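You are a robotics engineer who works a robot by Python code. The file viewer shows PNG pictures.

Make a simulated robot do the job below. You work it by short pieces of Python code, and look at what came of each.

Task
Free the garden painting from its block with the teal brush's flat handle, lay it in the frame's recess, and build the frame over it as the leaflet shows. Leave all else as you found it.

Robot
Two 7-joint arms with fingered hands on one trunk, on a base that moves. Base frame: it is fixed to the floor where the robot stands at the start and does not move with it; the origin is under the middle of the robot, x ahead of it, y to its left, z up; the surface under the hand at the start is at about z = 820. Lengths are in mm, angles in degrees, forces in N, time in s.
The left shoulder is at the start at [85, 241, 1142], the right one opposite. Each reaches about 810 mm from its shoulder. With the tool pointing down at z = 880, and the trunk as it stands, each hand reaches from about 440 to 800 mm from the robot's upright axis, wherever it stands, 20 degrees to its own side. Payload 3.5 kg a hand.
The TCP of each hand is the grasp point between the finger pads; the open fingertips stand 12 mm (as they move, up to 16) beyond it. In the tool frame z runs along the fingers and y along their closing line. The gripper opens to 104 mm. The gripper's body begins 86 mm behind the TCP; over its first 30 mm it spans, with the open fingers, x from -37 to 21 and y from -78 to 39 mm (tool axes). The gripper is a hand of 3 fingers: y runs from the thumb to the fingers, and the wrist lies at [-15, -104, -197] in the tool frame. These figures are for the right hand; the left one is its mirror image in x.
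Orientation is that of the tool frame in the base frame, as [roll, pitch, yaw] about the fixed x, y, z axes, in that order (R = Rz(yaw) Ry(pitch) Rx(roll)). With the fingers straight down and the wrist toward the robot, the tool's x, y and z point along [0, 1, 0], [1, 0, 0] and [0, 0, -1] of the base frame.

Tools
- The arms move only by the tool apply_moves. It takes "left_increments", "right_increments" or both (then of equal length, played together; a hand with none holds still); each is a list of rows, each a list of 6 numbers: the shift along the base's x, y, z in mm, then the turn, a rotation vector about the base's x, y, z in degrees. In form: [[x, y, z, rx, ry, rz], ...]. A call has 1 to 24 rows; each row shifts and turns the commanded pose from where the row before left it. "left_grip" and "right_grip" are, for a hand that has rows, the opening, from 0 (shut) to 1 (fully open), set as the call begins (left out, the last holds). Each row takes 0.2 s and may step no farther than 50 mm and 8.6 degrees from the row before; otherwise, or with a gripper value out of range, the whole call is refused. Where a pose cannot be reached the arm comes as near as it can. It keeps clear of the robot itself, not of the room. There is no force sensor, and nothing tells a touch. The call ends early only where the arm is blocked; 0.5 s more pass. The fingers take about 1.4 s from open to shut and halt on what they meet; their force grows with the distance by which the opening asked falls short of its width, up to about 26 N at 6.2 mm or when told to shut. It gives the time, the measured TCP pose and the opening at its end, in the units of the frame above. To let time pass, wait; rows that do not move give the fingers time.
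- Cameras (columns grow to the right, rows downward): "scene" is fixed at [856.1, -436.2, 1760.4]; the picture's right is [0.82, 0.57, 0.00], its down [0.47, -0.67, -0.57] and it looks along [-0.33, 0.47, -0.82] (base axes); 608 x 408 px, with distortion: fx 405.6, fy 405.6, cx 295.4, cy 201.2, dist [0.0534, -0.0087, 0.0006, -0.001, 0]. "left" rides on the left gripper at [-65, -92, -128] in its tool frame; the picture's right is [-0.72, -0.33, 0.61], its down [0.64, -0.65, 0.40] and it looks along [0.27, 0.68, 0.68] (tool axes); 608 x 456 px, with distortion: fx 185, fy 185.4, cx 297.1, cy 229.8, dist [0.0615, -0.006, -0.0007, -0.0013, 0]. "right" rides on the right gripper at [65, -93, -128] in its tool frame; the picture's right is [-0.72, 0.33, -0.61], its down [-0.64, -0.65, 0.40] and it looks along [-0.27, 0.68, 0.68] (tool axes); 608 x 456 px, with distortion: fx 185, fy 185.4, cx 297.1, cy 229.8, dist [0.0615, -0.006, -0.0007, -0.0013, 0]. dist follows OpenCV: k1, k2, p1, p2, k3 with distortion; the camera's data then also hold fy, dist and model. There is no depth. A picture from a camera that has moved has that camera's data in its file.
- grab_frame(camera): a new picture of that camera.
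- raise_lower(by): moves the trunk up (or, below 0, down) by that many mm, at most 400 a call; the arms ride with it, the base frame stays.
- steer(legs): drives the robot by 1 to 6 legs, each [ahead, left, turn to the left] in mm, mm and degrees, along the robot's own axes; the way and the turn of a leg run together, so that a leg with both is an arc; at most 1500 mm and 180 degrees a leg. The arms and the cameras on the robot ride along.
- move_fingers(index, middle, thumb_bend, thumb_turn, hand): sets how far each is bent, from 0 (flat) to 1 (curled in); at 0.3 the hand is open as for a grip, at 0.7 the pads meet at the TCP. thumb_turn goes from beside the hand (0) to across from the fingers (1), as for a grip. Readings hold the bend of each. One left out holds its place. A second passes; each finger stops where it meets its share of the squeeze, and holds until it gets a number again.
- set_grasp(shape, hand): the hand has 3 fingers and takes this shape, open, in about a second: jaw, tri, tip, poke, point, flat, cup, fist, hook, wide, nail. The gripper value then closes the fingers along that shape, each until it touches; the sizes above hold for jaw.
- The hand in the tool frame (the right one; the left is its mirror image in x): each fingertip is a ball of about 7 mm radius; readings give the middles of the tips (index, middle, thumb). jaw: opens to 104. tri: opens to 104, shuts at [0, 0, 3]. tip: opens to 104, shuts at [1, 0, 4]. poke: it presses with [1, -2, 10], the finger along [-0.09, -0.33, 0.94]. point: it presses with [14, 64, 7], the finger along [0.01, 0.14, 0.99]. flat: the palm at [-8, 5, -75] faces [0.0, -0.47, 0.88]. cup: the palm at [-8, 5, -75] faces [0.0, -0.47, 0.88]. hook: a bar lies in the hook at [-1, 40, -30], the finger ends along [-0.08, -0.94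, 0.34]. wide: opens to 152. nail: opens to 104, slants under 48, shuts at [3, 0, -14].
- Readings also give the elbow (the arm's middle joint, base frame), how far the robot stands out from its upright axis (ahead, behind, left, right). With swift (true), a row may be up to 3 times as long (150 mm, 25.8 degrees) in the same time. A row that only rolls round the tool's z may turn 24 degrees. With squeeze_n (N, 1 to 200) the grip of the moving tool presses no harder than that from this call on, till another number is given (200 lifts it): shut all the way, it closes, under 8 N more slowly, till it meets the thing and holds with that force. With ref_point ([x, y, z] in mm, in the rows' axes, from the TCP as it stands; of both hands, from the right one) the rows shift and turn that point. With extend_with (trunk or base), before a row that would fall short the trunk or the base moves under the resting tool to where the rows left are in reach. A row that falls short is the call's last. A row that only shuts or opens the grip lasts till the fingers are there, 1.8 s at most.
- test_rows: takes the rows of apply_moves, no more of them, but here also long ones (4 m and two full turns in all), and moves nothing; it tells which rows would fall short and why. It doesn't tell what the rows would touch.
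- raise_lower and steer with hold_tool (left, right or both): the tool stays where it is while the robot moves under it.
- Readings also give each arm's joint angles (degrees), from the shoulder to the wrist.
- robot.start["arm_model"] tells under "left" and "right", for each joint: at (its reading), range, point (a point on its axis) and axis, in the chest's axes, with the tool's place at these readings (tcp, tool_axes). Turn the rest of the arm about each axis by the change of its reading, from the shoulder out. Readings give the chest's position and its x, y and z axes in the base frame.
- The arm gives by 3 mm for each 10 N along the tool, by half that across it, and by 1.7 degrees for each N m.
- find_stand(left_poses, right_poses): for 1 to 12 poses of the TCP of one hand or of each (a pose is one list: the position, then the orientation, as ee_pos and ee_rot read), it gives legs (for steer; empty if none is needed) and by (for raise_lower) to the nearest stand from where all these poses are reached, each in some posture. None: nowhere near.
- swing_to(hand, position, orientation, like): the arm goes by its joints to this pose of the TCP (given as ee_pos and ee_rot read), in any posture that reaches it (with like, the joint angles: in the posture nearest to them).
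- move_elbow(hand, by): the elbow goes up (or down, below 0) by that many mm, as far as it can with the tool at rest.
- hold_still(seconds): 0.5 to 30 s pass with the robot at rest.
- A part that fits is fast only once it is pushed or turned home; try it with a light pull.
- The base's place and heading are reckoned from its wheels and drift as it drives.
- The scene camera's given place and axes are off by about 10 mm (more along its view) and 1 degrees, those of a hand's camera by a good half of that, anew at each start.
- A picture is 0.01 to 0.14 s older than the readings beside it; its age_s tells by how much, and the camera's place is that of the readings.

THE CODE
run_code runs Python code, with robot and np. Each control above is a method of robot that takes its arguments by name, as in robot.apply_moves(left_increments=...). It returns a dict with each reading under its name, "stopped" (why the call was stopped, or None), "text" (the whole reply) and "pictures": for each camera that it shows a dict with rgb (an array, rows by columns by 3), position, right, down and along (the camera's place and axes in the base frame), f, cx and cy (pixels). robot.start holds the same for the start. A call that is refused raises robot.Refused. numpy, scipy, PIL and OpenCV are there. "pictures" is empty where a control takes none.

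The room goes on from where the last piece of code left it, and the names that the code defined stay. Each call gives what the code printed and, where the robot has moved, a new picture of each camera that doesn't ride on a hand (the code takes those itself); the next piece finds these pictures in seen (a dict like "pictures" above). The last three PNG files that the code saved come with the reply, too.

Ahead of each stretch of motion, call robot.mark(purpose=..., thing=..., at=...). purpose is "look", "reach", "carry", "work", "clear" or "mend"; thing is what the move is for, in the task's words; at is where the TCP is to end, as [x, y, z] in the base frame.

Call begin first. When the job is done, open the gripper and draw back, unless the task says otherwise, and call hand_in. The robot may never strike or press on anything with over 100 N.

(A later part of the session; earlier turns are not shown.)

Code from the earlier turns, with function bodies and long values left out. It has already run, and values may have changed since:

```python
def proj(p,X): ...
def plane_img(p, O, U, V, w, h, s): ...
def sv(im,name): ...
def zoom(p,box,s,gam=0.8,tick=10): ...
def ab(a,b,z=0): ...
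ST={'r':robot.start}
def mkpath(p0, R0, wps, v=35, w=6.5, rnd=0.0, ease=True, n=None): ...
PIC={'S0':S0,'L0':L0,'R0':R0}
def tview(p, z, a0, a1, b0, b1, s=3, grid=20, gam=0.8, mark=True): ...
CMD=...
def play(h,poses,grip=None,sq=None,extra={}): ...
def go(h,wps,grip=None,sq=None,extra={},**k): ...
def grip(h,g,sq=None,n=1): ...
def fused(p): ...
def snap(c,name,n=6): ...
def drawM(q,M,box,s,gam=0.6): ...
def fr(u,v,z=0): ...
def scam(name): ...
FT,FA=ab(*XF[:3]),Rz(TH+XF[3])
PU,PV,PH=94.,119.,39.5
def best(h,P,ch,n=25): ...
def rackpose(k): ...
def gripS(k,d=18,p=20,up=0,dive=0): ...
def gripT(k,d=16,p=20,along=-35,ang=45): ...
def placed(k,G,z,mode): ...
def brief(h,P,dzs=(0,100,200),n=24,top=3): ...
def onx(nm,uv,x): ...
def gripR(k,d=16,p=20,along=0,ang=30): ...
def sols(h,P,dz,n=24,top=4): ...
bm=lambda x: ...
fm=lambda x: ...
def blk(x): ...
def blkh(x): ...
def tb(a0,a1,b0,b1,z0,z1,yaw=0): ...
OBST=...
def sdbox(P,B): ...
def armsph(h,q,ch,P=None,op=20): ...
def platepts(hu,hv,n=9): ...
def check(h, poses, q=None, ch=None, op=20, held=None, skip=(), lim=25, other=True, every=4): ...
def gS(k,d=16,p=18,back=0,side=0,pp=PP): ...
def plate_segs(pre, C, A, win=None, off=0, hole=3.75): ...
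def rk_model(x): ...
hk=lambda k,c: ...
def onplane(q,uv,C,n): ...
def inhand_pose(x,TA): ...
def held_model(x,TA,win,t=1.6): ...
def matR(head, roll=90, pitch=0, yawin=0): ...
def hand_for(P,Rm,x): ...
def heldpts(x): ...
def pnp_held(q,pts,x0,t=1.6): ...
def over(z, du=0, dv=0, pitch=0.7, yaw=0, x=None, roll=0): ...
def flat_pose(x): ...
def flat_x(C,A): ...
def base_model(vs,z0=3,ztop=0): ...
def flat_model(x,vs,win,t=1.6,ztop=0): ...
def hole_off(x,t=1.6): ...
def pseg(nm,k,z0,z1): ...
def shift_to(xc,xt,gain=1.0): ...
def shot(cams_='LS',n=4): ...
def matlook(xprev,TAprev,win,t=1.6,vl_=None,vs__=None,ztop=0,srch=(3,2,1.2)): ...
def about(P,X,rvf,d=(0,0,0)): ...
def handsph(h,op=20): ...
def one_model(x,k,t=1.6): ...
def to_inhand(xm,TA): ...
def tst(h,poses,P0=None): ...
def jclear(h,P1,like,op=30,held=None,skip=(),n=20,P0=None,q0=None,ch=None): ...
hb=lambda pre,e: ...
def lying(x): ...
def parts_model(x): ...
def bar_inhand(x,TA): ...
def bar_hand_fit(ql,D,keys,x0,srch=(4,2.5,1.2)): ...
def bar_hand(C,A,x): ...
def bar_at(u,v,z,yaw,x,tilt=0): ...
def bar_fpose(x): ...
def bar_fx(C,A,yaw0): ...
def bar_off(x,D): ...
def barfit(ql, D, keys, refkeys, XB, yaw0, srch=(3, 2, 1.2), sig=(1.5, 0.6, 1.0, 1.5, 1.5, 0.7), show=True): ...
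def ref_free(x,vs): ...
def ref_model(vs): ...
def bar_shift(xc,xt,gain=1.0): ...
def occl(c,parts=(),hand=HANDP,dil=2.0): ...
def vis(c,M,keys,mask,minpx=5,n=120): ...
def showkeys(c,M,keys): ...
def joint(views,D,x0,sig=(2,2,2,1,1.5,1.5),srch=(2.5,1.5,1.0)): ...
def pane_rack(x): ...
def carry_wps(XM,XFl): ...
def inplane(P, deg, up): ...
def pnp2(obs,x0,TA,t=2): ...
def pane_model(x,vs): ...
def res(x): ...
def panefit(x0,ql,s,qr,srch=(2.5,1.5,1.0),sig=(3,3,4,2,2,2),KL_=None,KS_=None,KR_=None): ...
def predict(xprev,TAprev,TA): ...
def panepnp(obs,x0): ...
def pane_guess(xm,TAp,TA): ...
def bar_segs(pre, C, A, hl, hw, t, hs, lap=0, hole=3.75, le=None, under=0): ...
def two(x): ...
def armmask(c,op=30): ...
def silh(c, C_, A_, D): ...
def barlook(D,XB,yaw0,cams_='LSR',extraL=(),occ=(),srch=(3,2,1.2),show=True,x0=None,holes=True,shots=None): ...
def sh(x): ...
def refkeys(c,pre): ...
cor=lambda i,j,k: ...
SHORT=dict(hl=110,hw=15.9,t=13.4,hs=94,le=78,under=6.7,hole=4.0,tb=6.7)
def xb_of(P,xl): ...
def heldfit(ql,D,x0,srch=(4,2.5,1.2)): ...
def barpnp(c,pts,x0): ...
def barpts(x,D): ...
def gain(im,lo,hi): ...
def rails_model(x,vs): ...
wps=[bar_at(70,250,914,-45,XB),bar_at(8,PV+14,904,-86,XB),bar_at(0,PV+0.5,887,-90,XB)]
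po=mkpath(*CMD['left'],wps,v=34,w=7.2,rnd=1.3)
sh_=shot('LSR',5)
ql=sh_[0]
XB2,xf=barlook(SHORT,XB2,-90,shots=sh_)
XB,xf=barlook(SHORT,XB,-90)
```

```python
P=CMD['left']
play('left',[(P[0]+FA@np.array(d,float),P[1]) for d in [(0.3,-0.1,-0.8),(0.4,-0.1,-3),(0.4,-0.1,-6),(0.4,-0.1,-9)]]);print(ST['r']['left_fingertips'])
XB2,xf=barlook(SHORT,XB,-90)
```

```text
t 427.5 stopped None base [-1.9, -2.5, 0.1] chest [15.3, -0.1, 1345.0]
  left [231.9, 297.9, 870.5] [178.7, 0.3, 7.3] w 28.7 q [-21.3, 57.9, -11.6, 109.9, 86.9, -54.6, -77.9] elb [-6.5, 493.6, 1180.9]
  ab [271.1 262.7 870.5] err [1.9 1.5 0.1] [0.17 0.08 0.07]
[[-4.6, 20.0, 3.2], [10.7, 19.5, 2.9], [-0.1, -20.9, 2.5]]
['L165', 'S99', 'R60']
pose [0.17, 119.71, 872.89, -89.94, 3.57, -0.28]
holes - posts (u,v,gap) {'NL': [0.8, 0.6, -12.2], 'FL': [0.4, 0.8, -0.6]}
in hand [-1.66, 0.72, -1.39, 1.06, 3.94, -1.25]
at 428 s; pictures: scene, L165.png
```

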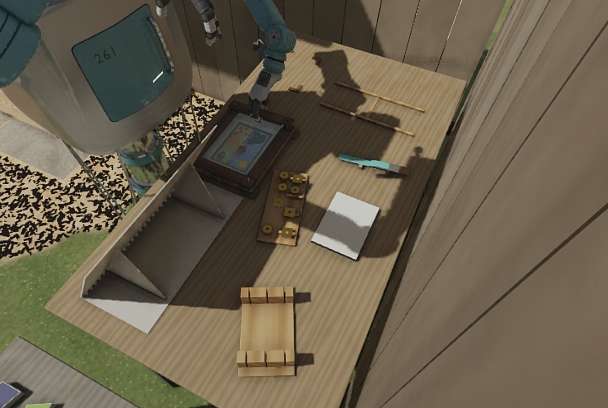

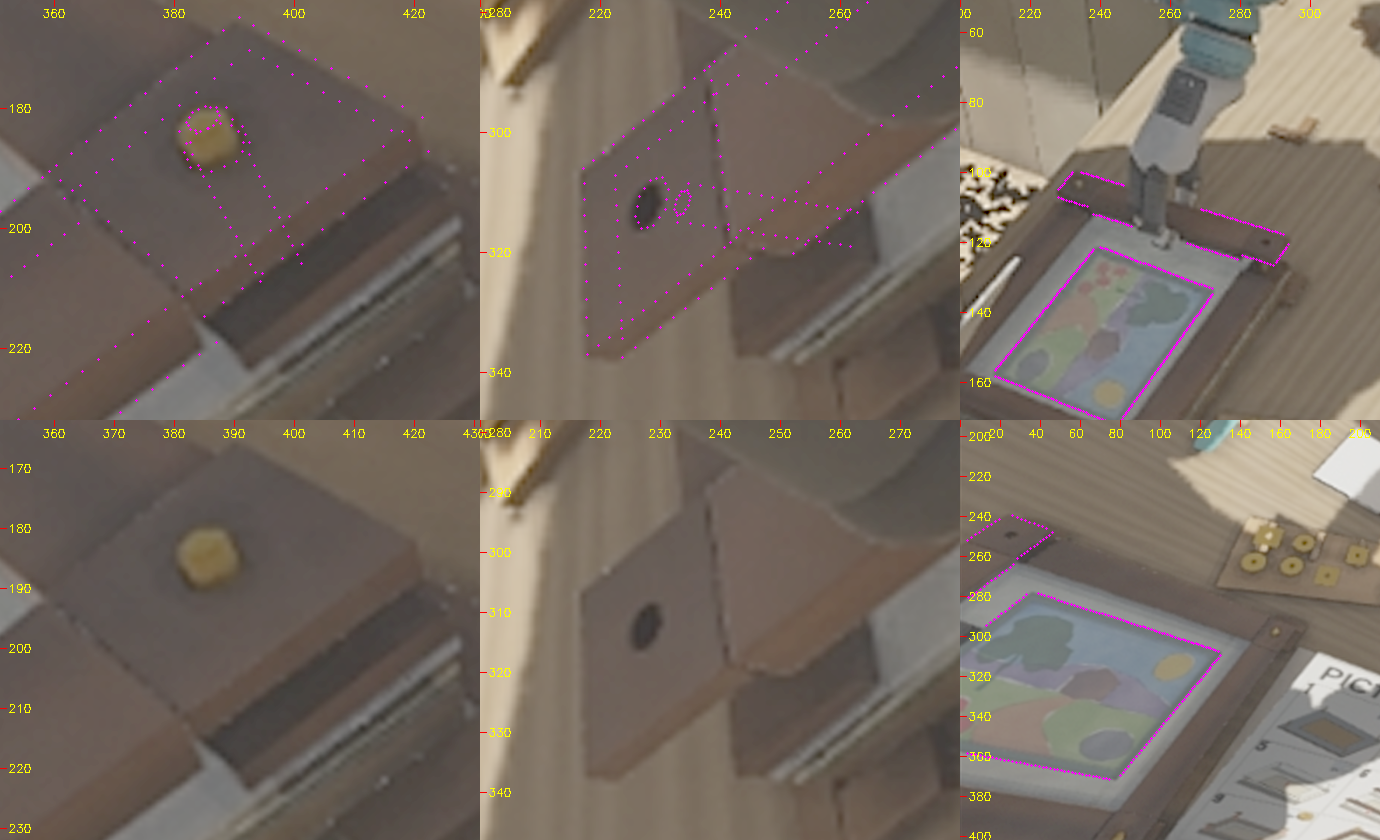

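```python
ql,s,qr=ST['cs']
q2=fused(snap('right','Rx2',20));s2n=snap('scene','Sx2',20);s2=scam('Sx2')
for c,d in ((q2,qr),(s2,s)):
    for k in ('position','right','down','along'): c[k]=d[k]
vs={'L':ql,'S':s2,'R':q2};C_,A_=bar_fpose(xf);M={**bar_segs('',C_,A_,**{k:v for k,v in SHORT.items() if k!='tb'}),**ref_model(vs)}
ims=[]
for c,pre,r_ in ((q2,'R',30),(s2,'S',15)):
    u=proj(c,[fr(PU,PV,38)])[0];print(u);b=(int(u[0])-r_,int(u[1])-r_,int(u[0])+r_,int(u[1])+r_);b=(max(b[0],0),b[1],max(b[0],0)+2*r_,b[3])
    Ms={k:v for k,v in M.items() if k[0] not in 'LSR' or k[0]==pre}
    ims.append(np.vstack([gain(drawM(c,Ms,b,300/r_,0.5),30,170),gain(zoom(c,b,300/r_,0.5),30,170)]))
sv(np.hstack(ims),'c45.png')
```

```text
[ 27.05731196 251.04824224]
[287.04582726 122.36776218]
at 428 s; pictures: c45.png
```

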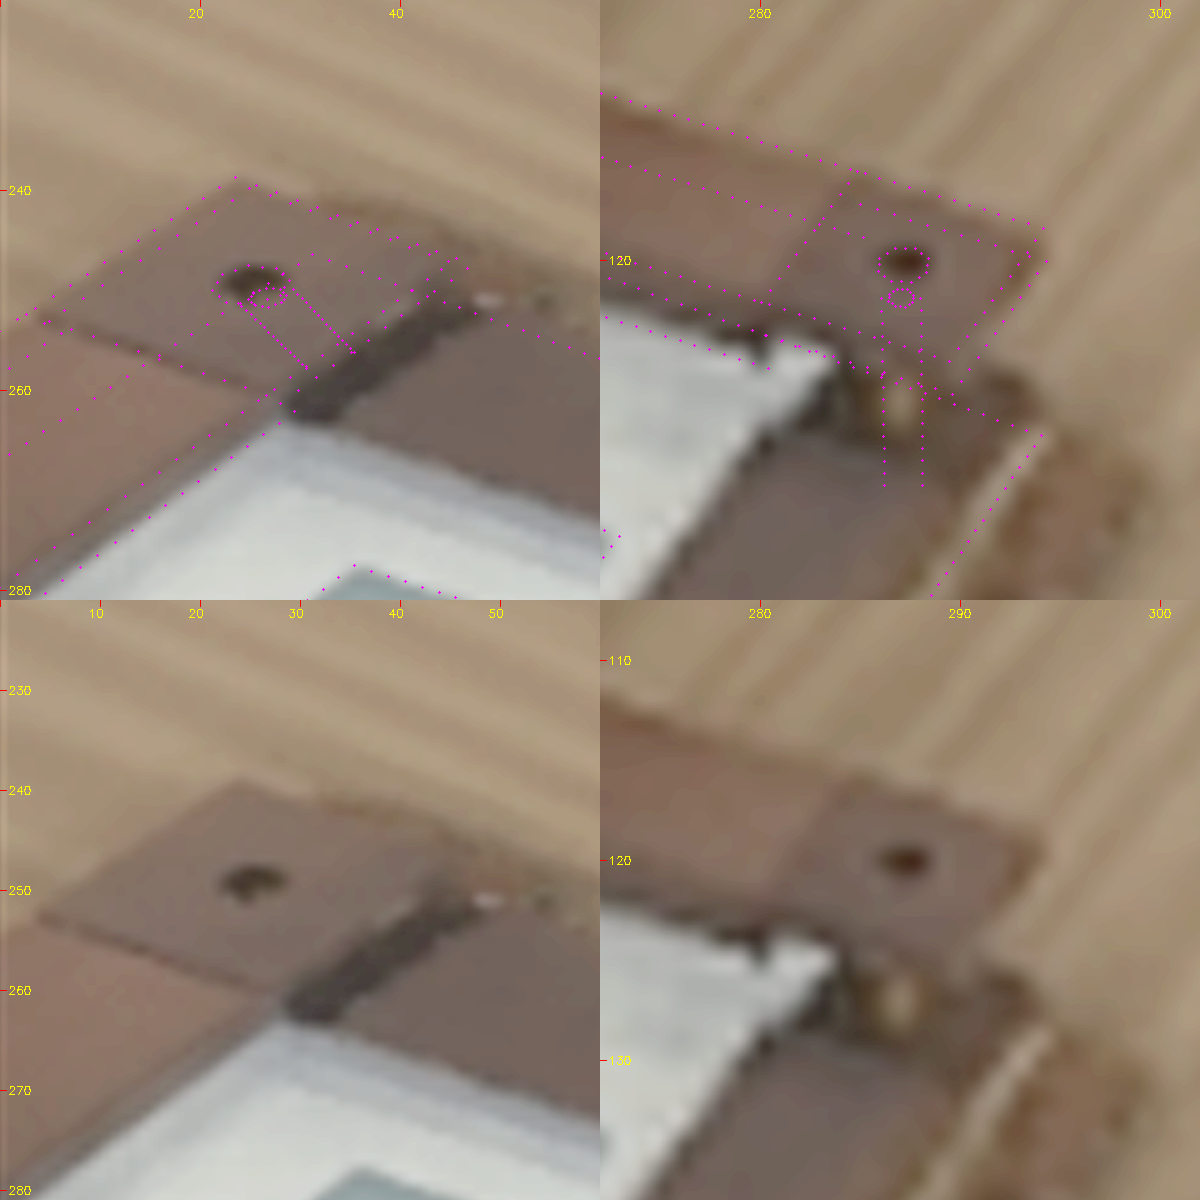

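```python
xa=xf.copy();xa[0]-=0.8;xa[1]-=0.9;xa[3]-=0.35;xa[2]+=0.4
xb_=xa.copy();xb_[4]=2.8;xb_[2]-=1.3
xc_=xa.copy();xc_[4]=1.6;xc_[2]-=3.3
play('left',[bar_shift(xf,x_) for x_ in (xa,xb_,xc_)]);print(ST['r']['left_fingertips'])
XB2,xf=barlook(SHORT,XB2,-90,srch=(4,2,1.2))
```

```text
t 428.6 stopped None base [-1.9, -2.5, 0.1] chest [15.5, -0.0, 1345.0]
  left [231.0, 296.2, 869.3] [178.5, 2.4, 7.0] w 28.1 q [-19.4, 57.4, -12.9, 108.4, 87.7, -56.7, -77.6] elb [-0.4, 490.5, 1176.0]
  ab [270.  261.2 869.3] err [1.6 0.8 1.8] [0.01 0.22 0.12]
[[-4.6, 20.0, 3.2], [11.0, 20.0, 4.0], [0.1, -22.4, 3.3]]
['L166', 'S100', 'R61']
pose [0.17, 118.59, 870.86, -90.53, -1.84, -1.27]
holes - posts (u,v,gap) {'NL': [0.0, 0.3, -5.4], 'FL': [-0.1, -1.4, -11.5]}
in hand [-0.22, 0.29, -1.48, 0.23, 0.54, -0.92]
at 429 s; pictures: scene, L166.png
```

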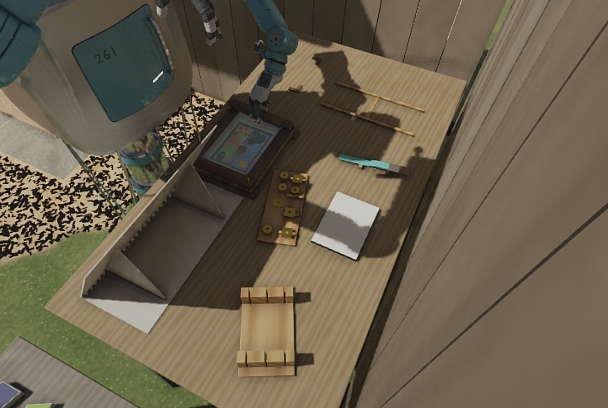

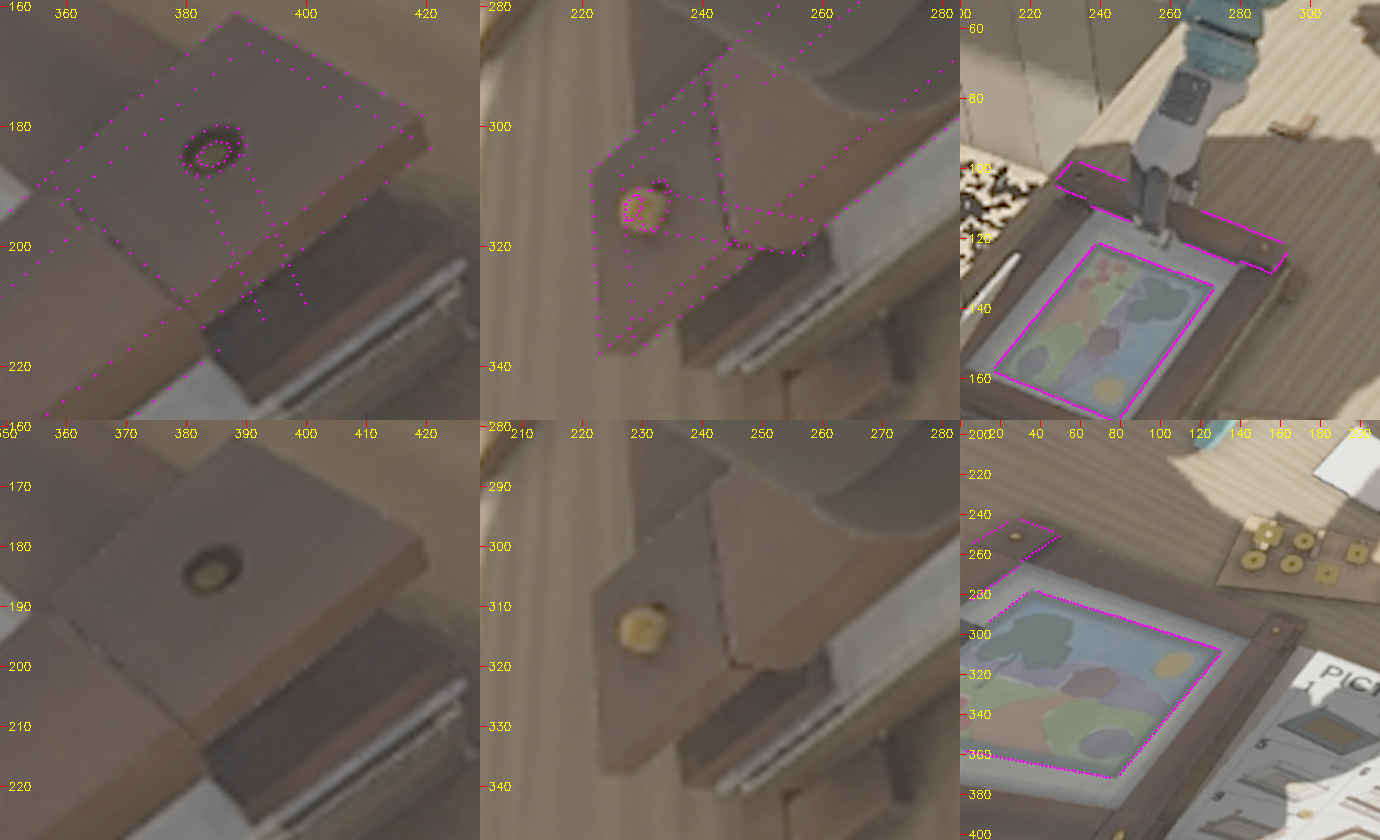

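```python
xs=[[-0.1,119.0,868.5,-90.2,-0.9,-0.6],[-0.25,119.4,865.5,-90.0,-0.2,-0.2],[-0.25,119.5,862.5,-90,0,0],[-0.25,119.5,859.5,-90,0,0],[-0.25,119.5,857.2,-90,0,0]]
play('left',[bar_shift(xf,x_) for x_ in xs]);print(ST['r']['left_fingertips'])
ST['pf']={'FL':25,'NL':25,'FR':25,'NR':25}
XB2,xf=barlook(SHORT,XB2,-90,holes=False,srch=(3,2,1.2))
```

```text
t 429.8 stopped None base [-1.9, -2.5, 0.1] chest [15.3, -0.0, 1345.0]
  left [230.0, 296.0, 854.9] [179.8, 0.7, 7.6] w 28.1 q [-19.7, 56.2, -14.0, 107.9, 84.3, -54.3, -77.6] elb [-4.4, 485.9, 1172.3]
  ab [269.  261.1 854.9] err [ 0.9 -0.2  1.1] [0.01 0.33 0.18]
[[-4.6, 20.0, 3.2], [11.0, 20.0, 4.0], [0.2, -22.2, 3.2]]
['L167', 'S101', 'R62']
pose [0.07, 119.22, 857.46, -90.13, -0.76, 0.37]
holes - posts (u,v,gap) {'NL': [-0.0, 0.5, -20.6], 'FL': [-0.0, 0.1, -23.1]}
in hand [0.1, 0.15, -1.67, 0.52, -0.15, -0.8]
at 430 s; pictures: scene, L167.png
```

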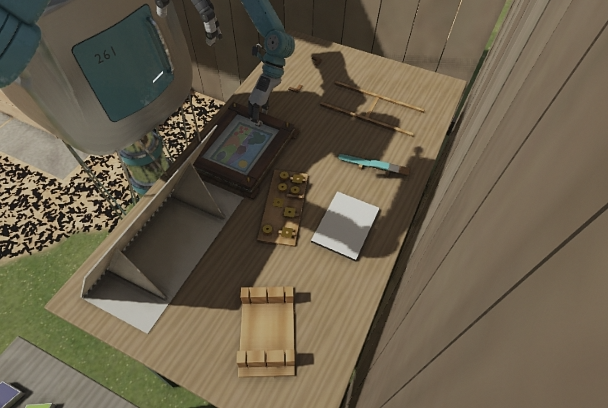

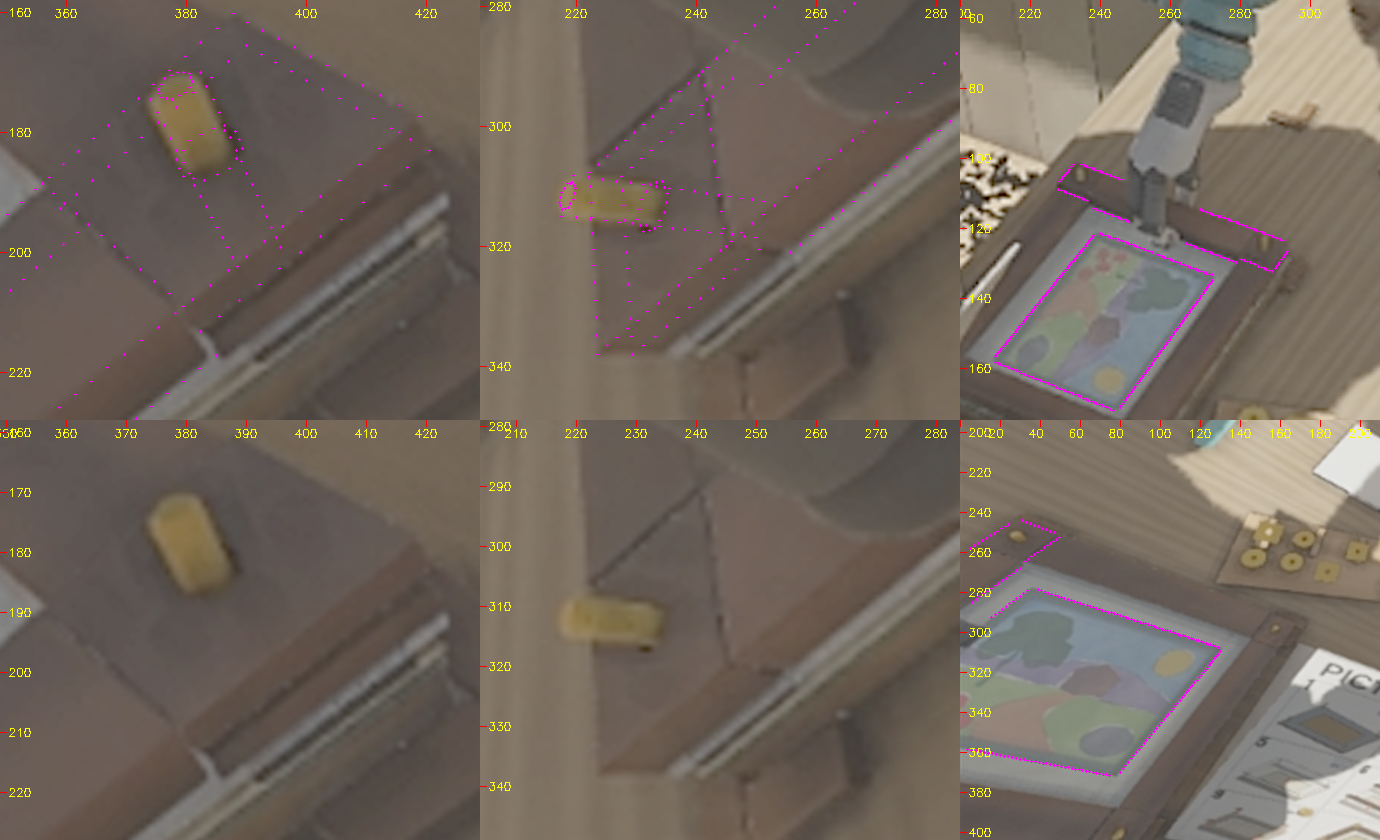

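```python
play('left',[bar_shift(xf,[-0.1,119.3,856.0,-90.05,-0.3,0.2])])
robot.mark(purpose='clear',thing='second short rail',at=[float(x) for x in fr(30,110,75)])
grip('left',0.40)
XB2,xfl=barlook(SHORT,XB2,-90,holes=False,srch=(3,2,1.2),x0=np.array([0,PV,856,-90,0,0]))
```

```text
t 430.3 stopped None base [-1.9, -2.5, 0.1] chest [15.0, -0.2, 1345.1]
  left [230.0, 295.6, 854.5] [179.4, -0.1, 7.5] w 28.4 q [-20.4, 56.1, -13.6, 107.9, 84.5, -53.6, -78.5] elb [-6.1, 486.0, 1173.2]
  ab [268.9 260.7 854.5] err [ 1.  -0.7  2.1] [-0.23 -0.    0.  ]
t 431.8 stopped None base [-1.9, -2.5, 0.1] chest [15.1, -0.0, 1345.0]
  left [231.3, 296.3, 854.6] [179.3, -0.1, 7.4] w 44.9 q [-20.4, 56.1, -13.5, 107.9, 84.9, -53.7, -78.8] elb [-5.6, 487.8, 1173.7]
  ab [270.3 261.2 854.6] err [ 2.4 -0.1  2.2] [-0.33  0.   -0.1 ]
  tips [[-6.2, 32.1, 3.1], [10.6, 30.1, 3.9], [-0.3, -29.3, 3.8]] bend [0.51, 0.52, 0.54, 1.0]
['L168', 'S102', 'R63']
pose [-0.11, 119.38, 856.28, -90.02, 0.17, 0.74]
holes - posts (u,v,gap) {'NL': [-0.1, 0.5, -23.3], 'FL': [-0.1, 0.4, -22.7]}
in hand [-0.77, 0.12, -0.32, 1.38, 0.04, -0.95]
at 432 s; pictures: scene, L168.png
```

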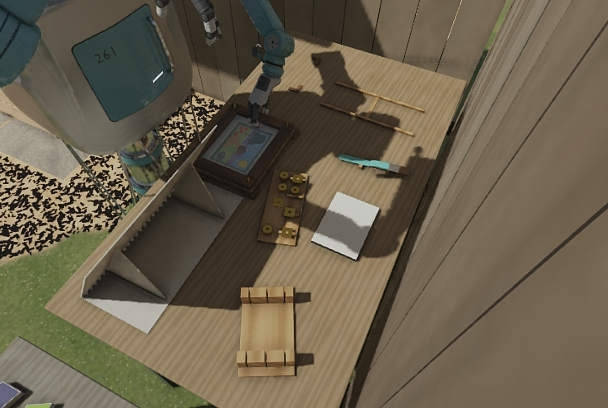

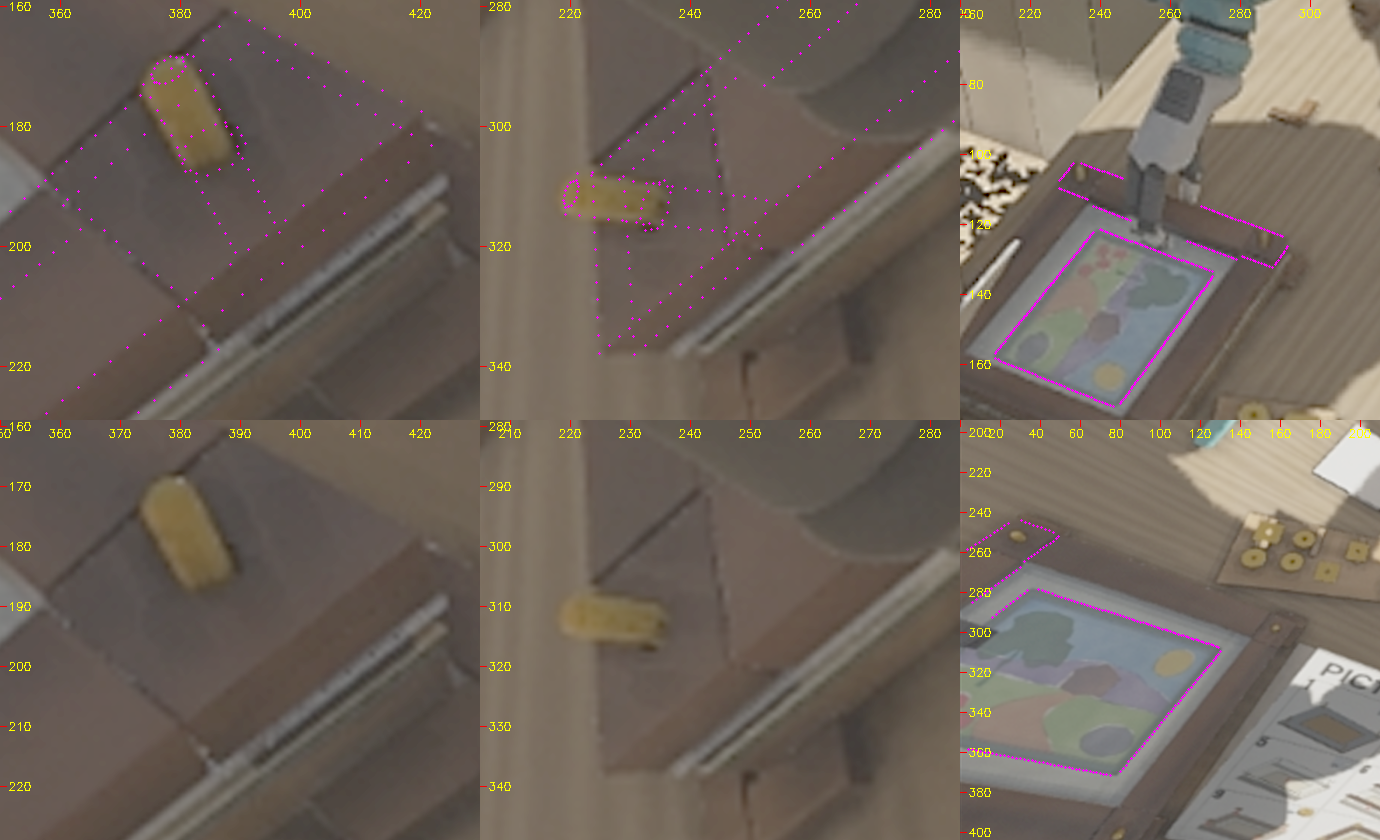

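```python
qr=fused(snap('right','Rx3',24));s=ST['cs'][1]
sv(zoom(qr,(0,200,420,456),3.2,0.7),'c46.png')
# which stored pictures see the tray largest
T=ab(480,10,835);o=[]
for k,p in PIC.items():
    try:
        if p['cam']=='scene': continue
        u=proj(p,[T])[0];d=np.linalg.norm(np.array(p['position'])-T);al=(T-np.array(p['position']))@np.array(p['along'])
        if al>0 and 20<u[0]<590 and 20<u[1]<440: o.append((round(d),k,np.round(u).tolist()))
    except Exception as e: pass
print(sorted(o)[:25])
C,A,H=OBST['leaflet'];o=[]
for k,p in PIC.items():
    try:
        if p['cam']=='scene': continue
        u=proj(p,[C])[0];d=np.linalg.norm(np.array(p['position'])-C);al=(C-np.array(p['position']))@np.array(p['along'])
        if al>0 and 20<u[0]<590 and 20<u[1]<440: o.append((round(d),k,np.round(u).tolist()))
    except Exception as e: pass
print(sorted(o)[:25])
```

```text
[(294, 'L118', [106.0, 106.0]), (294, 'L156', [192.0, 359.0]), (297, 'L152', [194.0, 355.0]), (297, 'L155', [191.0, 359.0]), (297, 'L157', [193.0, 356.0]), (297, 'Lx1', [191.0, 359.0]), (298, 'L158', [194.0, 357.0]), (299, 'L151', [197.0, 353.0]), (299, 'L153', [193.0, 357.0]), (299, 'L154', [193.0, 359.0]), (308, 'L150', [206.0, 353.0]), (313, 'L149', [213.0, 355.0]), (315, 'L148', [221.0, 352.0]), (347, 'L16', [269.0, 21.0]), (349, 'L15', [271.0, 23.0]), (364, 'L18', [343.0, 46.0]), (364, 'L19', [347.0, 45.0]), (364, 'L20', [347.0, 44.0]), (370, 'L46', [373.0, 34.0]), (372, 'L17', [349.0, 58.0]), (377, 'L48', [378.0, 49.0]), (379, 'L12', [340.0, 32.0]), (381, 'L21', [349.0, 83.0]), (387, 'L125', [588.0, 239.0]), (391, 'L3', [357.0, 53.0])]
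[(332, 'L77', [211.0, 74.0]), (342, 'L75', [187.0, 118.0]), (342, 'L76', [183.0, 115.0]), (346, 'L153', [240.0, 100.0]), (346, 'L155', [239.0, 100.0]), (346, 'Lx1', [239.0, 100.0]), (347, 'L152', [241.0, 98.0]), (347, 'L154', [241.0, 102.0]), (348, 'L151', [242.0, 98.0]), (350, 'L148', [256.0, 114.0]), (351, 'L150', [248.0, 108.0]), (352, 'L149', [253.0, 114.0]), (356, 'L156', [253.0, 112.0]), (357, 'L158', [256.0, 113.0]), (358, 'L157', [255.0, 112.0]), (375, 'L88', [222.0, 70.0]), (378, 'L74', [249.0, 164.0]), (382, 'L87', [193.0, 114.0]), (383, 'L86', [193.0, 114.0]), (386, 'L85', [223.0, 139.0]), (411, 'L117', [178.0, 80.0]), (413, 'L115', [171.0, 92.0]), (413, 'L116', [171.0, 92.0]), (419, 'R0', [284.0, 403.0]), (419, 'R1', [284.0, 403.0])]
at 432 s; pictures: c46.png
```

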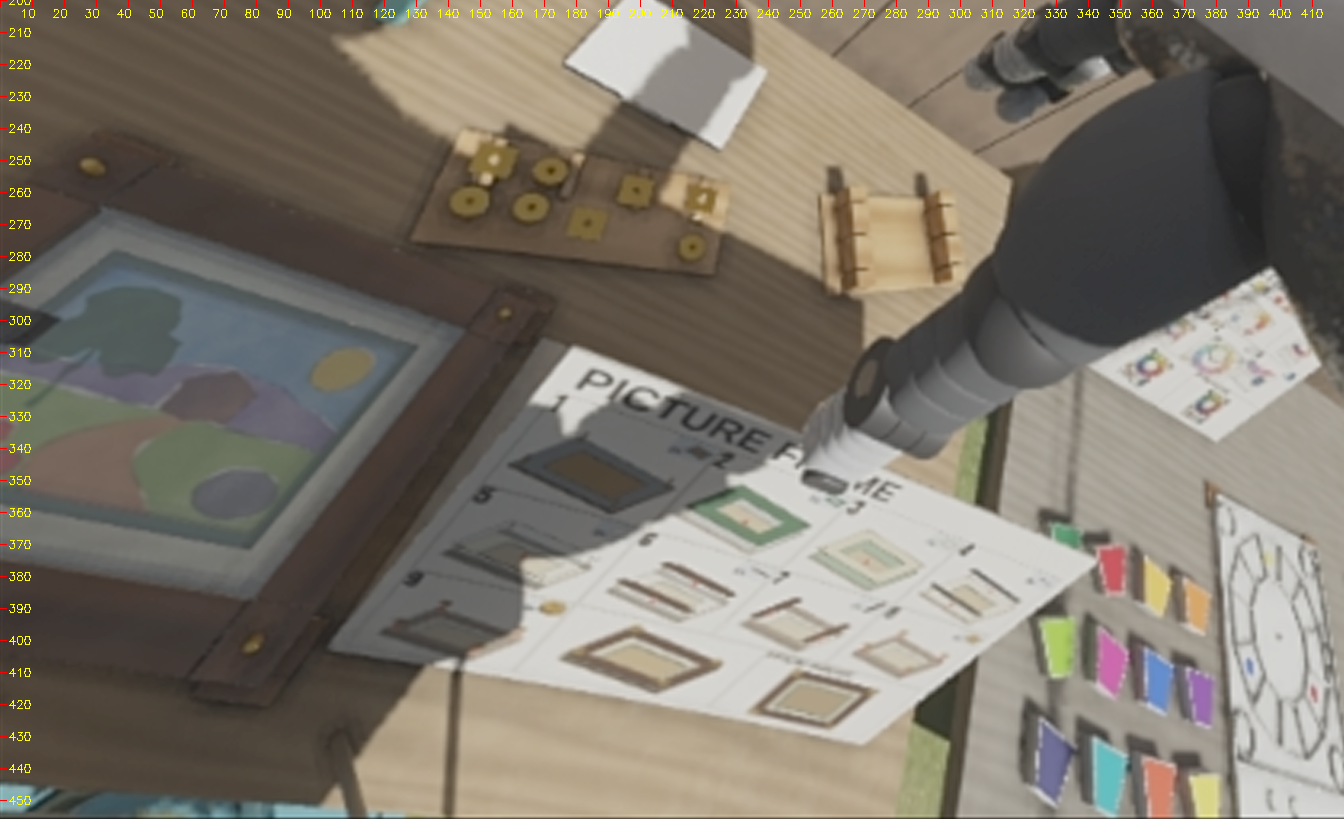

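```python
C,A,H=OBST['leaflet']
def leaf(p,s=3.2):
    O=C-A[:,0]*3.5+A[:,1]*H[1]+A[:,2]*H[2];return plane_img(p,O,-A[:,1],-A[:,2],2*H[1],2*H[2],s)
rs=[k for k in PIC if k[0]=='R'];o=[]
for k in rs:
    p=PIC[k];X=C-A[:,1]*150;d=np.linalg.norm(np.array(p['position'])-X);o.append((round(d),k,np.round(proj(p,[X])[0]).tolist()))
print(sorted(o)[:12])
sv(leaf(PIC['R1']),'c47.png')
q=fused(PIC['Lx1']);sv(np.hstack([gain(zoom(q,(130,300,260,430),6,0.6),20,200),gain(zoom(qr,(120,220,250,350),6,0.6),20,200)]),'c48.png')
```

```text
[(522, 'R0', [346.0, 422.0]), (522, 'R1', [347.0, 422.0]), (522, 'R12', [346.0, 421.0]), (522, 'R25', [346.0, 421.0]), (522, 'R26', [346.0, 421.0]), (556, 'R19', [327.0, 414.0]), (556, 'R20', [327.0, 414.0]), (556, 'R21', [327.0, 414.0]), (556, 'R22', [327.0, 414.0]), (556, 'R23', [327.0, 414.0]), (590, 'R3', [310.0, 408.0]), (591, 'R10', [310.0, 408.0])]
at 432 s; pictures: c47.png, c48.png
```

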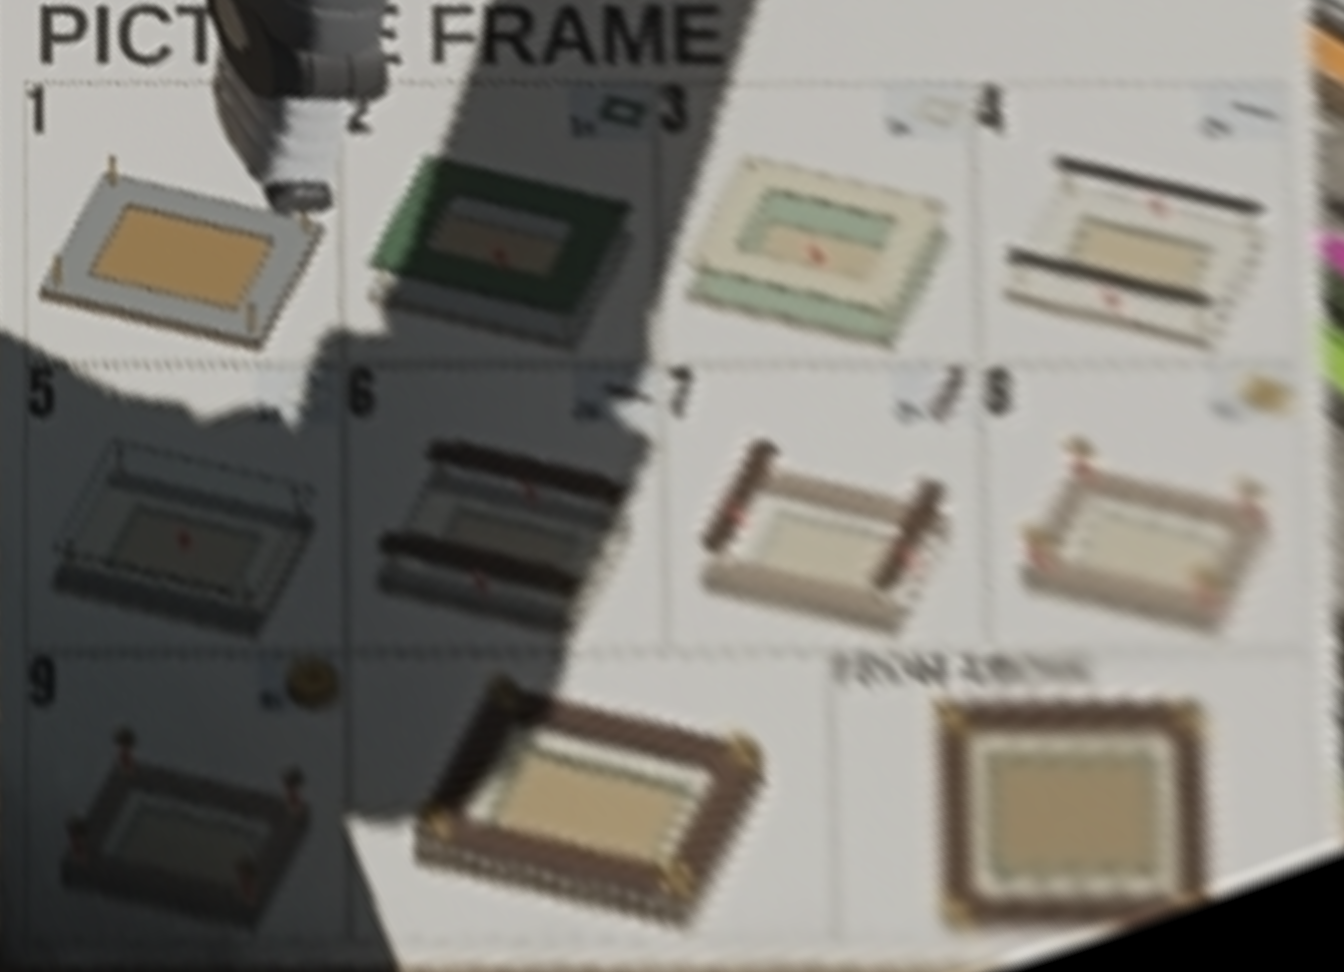

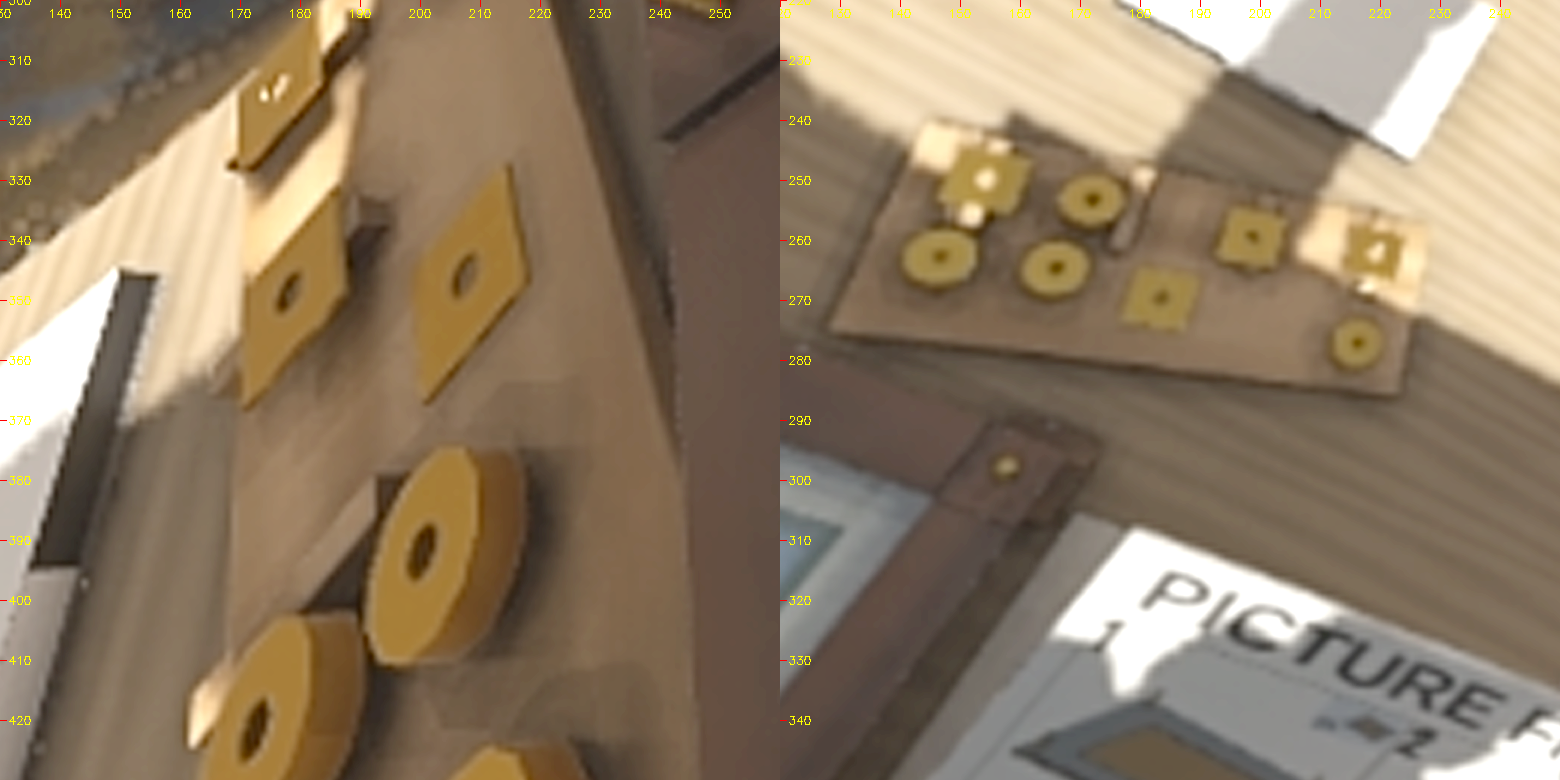

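```python
s2=scam('Sx2');s3n=snap('scene','Sx3',24);s3=scam('Sx3')
qL=fused(PIC['Lx1']);qR=fused(PIC['Rx3'])
for k in ('position','right','down','along'): s3[k]=ST['cs'][1][k];qR[k]=ST['cs'][2][k]
sv(np.hstack([gain(tview(c,837,410,570,-110,140,s=3.2,gam=0.7),30,220) for c in (s3,qR)]),'c49.png')
o=[]
for n in ('L118','L16','L20','L125','L3'):
    o.append(gain(tview(fused(PIC[n]),837,410,570,-110,140,s=2.6,gam=0.7),30,220))
o.append(gain(tview(qL,837,410,570,-110,140,s=2.6,gam=0.7),30,220))
sv(np.vstack([np.hstack(o[i:i+2]) for i in (0,2,4)]),'c50.png')
```

```text
at 432 s; pictures: c49.png, c50.png
```

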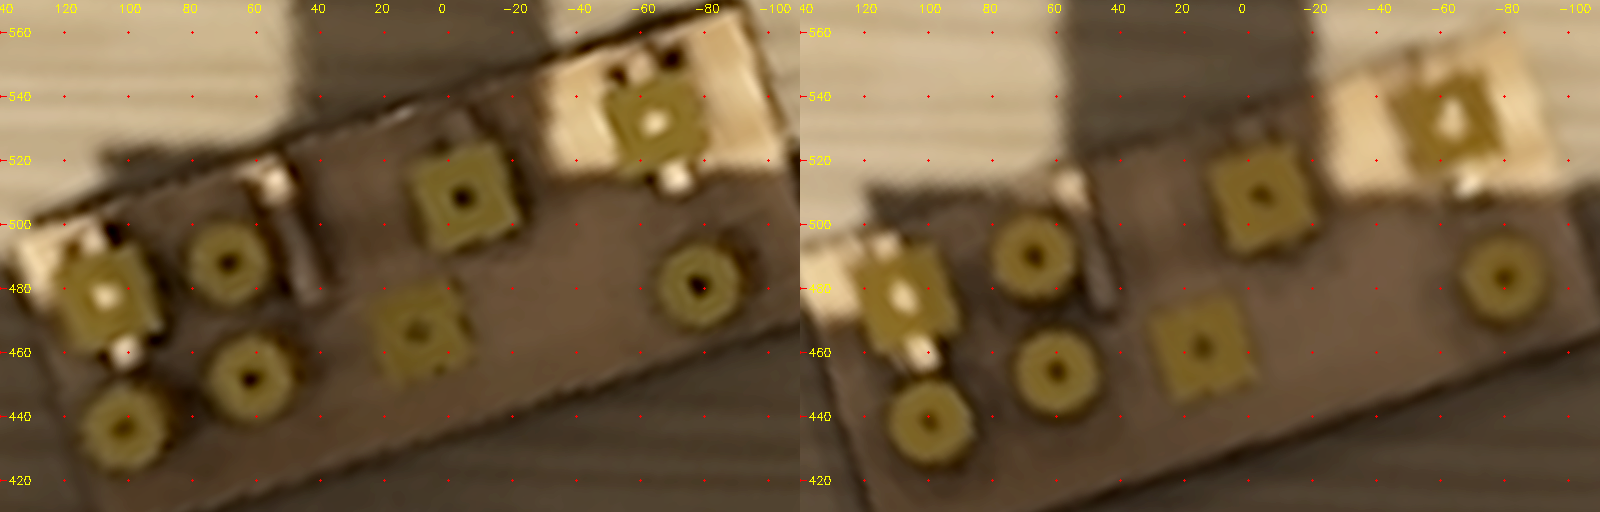

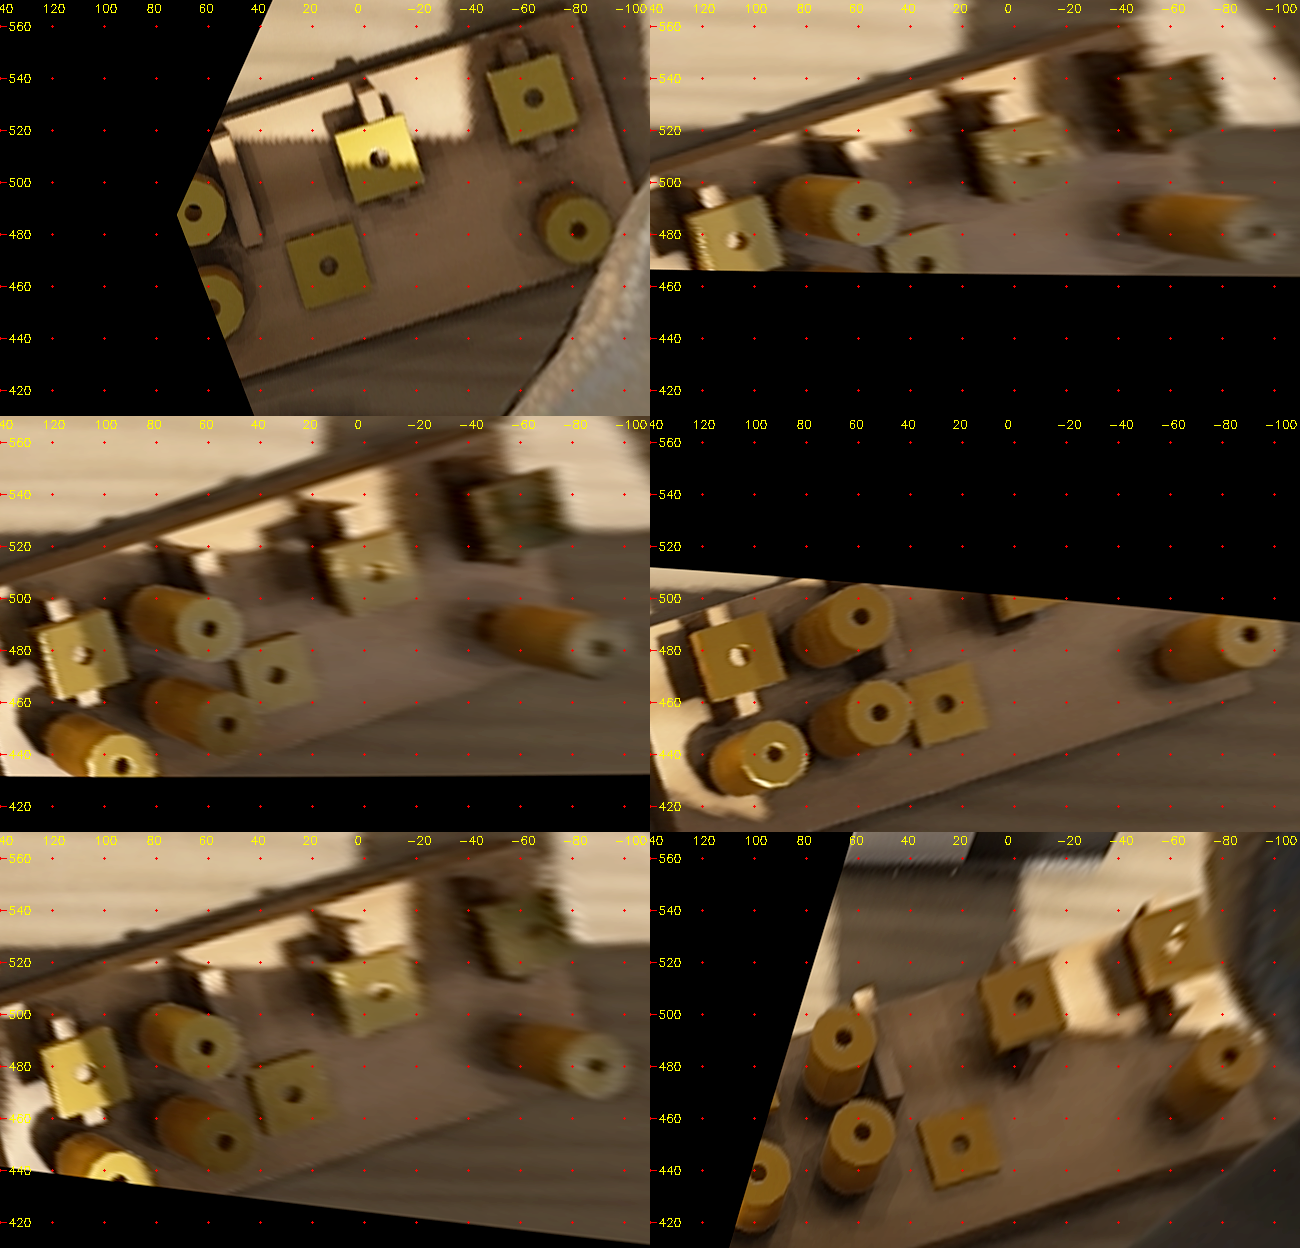

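```python
print(np.round(handsph('left',28),1))
# pair right/scene pictures with the left hand pose
o=[]
names=list(PIC.keys())
lastL=None
for k in names:
    p=PIC[k]
    if p['cam']=='left': lastL=k
    elif p['cam']=='right' and lastL:
        T,A=PIC[lastL]['tcp'];d=np.array(p['position'])-T;u=proj(p,[T])[0];tp=PIC[lastL].get('tips')
        if 10<u[0]<600 and 10<u[1]<450 and -d@np.array(p['along'])>0: o.append((round(np.linalg.norm(d)),k,lastL,np.round(A.T@d/np.linalg.norm(d),2).tolist(),np.round(u).tolist(),tp[0][1] if tp else None))
for x in sorted(o)[:25]: print(x)
```

```text
[[  -6.    21.     3.     7.5]
 [  11.    21.     4.     7.5]
 [  -0.   -22.     3.     7.5]
 [  -6.    27.9   -8.     9. ]
 [  11.    33.9   -9.     9. ]
 [  -0.   -26.6  -12.     9. ]
 [  -6.    31.   -34.    10.5]
 [  12.    44.7  -34.    10.5]
 [  -0.   -34.4  -42.    12. ]
 [  -0.   -31.2  -65.    16. ]
 [  -8.    25.   -62.    13. ]
 [  14.    36.2  -60.    12. ]
 [  -5.    20.   -90.    19. ]
 [  18.    20.   -90.    19. ]
 [   8.   -20.  -105.    30. ]
 [   8.   -55.  -125.    32. ]
 [  12.   -80.  -160.    42. ]
 [  15.  -104.  -197.    50. ]
 [ -65.   -93.  -136.    22. ]
 [ -35.   -95.  -160.    18. ]
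 [  11.    39.8  -21.     9.5]]
(439, 'R25', 'L110', [0.26, 0.24, -0.94], [90.0, 245.0], 16.1)
(465, 'R26', 'L113', [0.24, 0.23, -0.94], [92.0, 251.0], 21.8)
(515, 'R35', 'L131', [0.23, 0.21, -0.95], [95.0, 260.0], 21.5)
(524, 'R36', 'L132', [0.23, 0.23, -0.95], [96.0, 261.0], 21.5)
(535, 'R37', 'L133', [0.23, 0.23, -0.94], [96.0, 263.0], 21.2)
(555, 'R38', 'L134', [0.22, 0.22, -0.95], [99.0, 267.0], 21.8)
(556, 'R39', 'L135', [0.22, 0.22, -0.95], [100.0, 267.0], 32.3)
(595, 'R12', 'L69', [-0.01, -0.67, -0.75], [235.0, 190.0], 29.0)
(600, 'R46', 'L148', [-0.13, 0.06, -0.99], [139.0, 325.0], 18.0)
(608, 'R47', 'L149', [-0.13, 0.09, -0.99], [138.0, 327.0], 18.0)
(617, 'R48', 'L150', [-0.12, 0.09, -0.99], [136.0, 328.0], 18.0)
(629, 'R52', 'L154', [-0.14, 0.08, -0.99], [138.0, 329.0], 17.7)
(629, 'R56', 'L158', [-0.16, 0.17, -0.97], [139.0, 327.0], 28.9)
(630, 'R54', 'L156', [-0.16, 0.16, -0.97], [139.0, 327.0], 13.8)
(631, 'R50', 'L152', [-0.14, 0.07, -0.99], [139.0, 328.0], 17.7)
(631, 'R55', 'L157', [-0.16, 0.17, -0.97], [138.0, 328.0], 13.8)
(632, 'R49', 'L151', [-0.12, 0.08, -0.99], [138.0, 328.0], 17.7)
(632, 'R51', 'L153', [-0.13, 0.07, -0.99], [138.0, 329.0], 17.7)
(632, 'R53', 'L155', [-0.14, 0.08, -0.99], [138.0, 329.0], 17.7)
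at 432 s; pictures: none, as the robot has not moved
```

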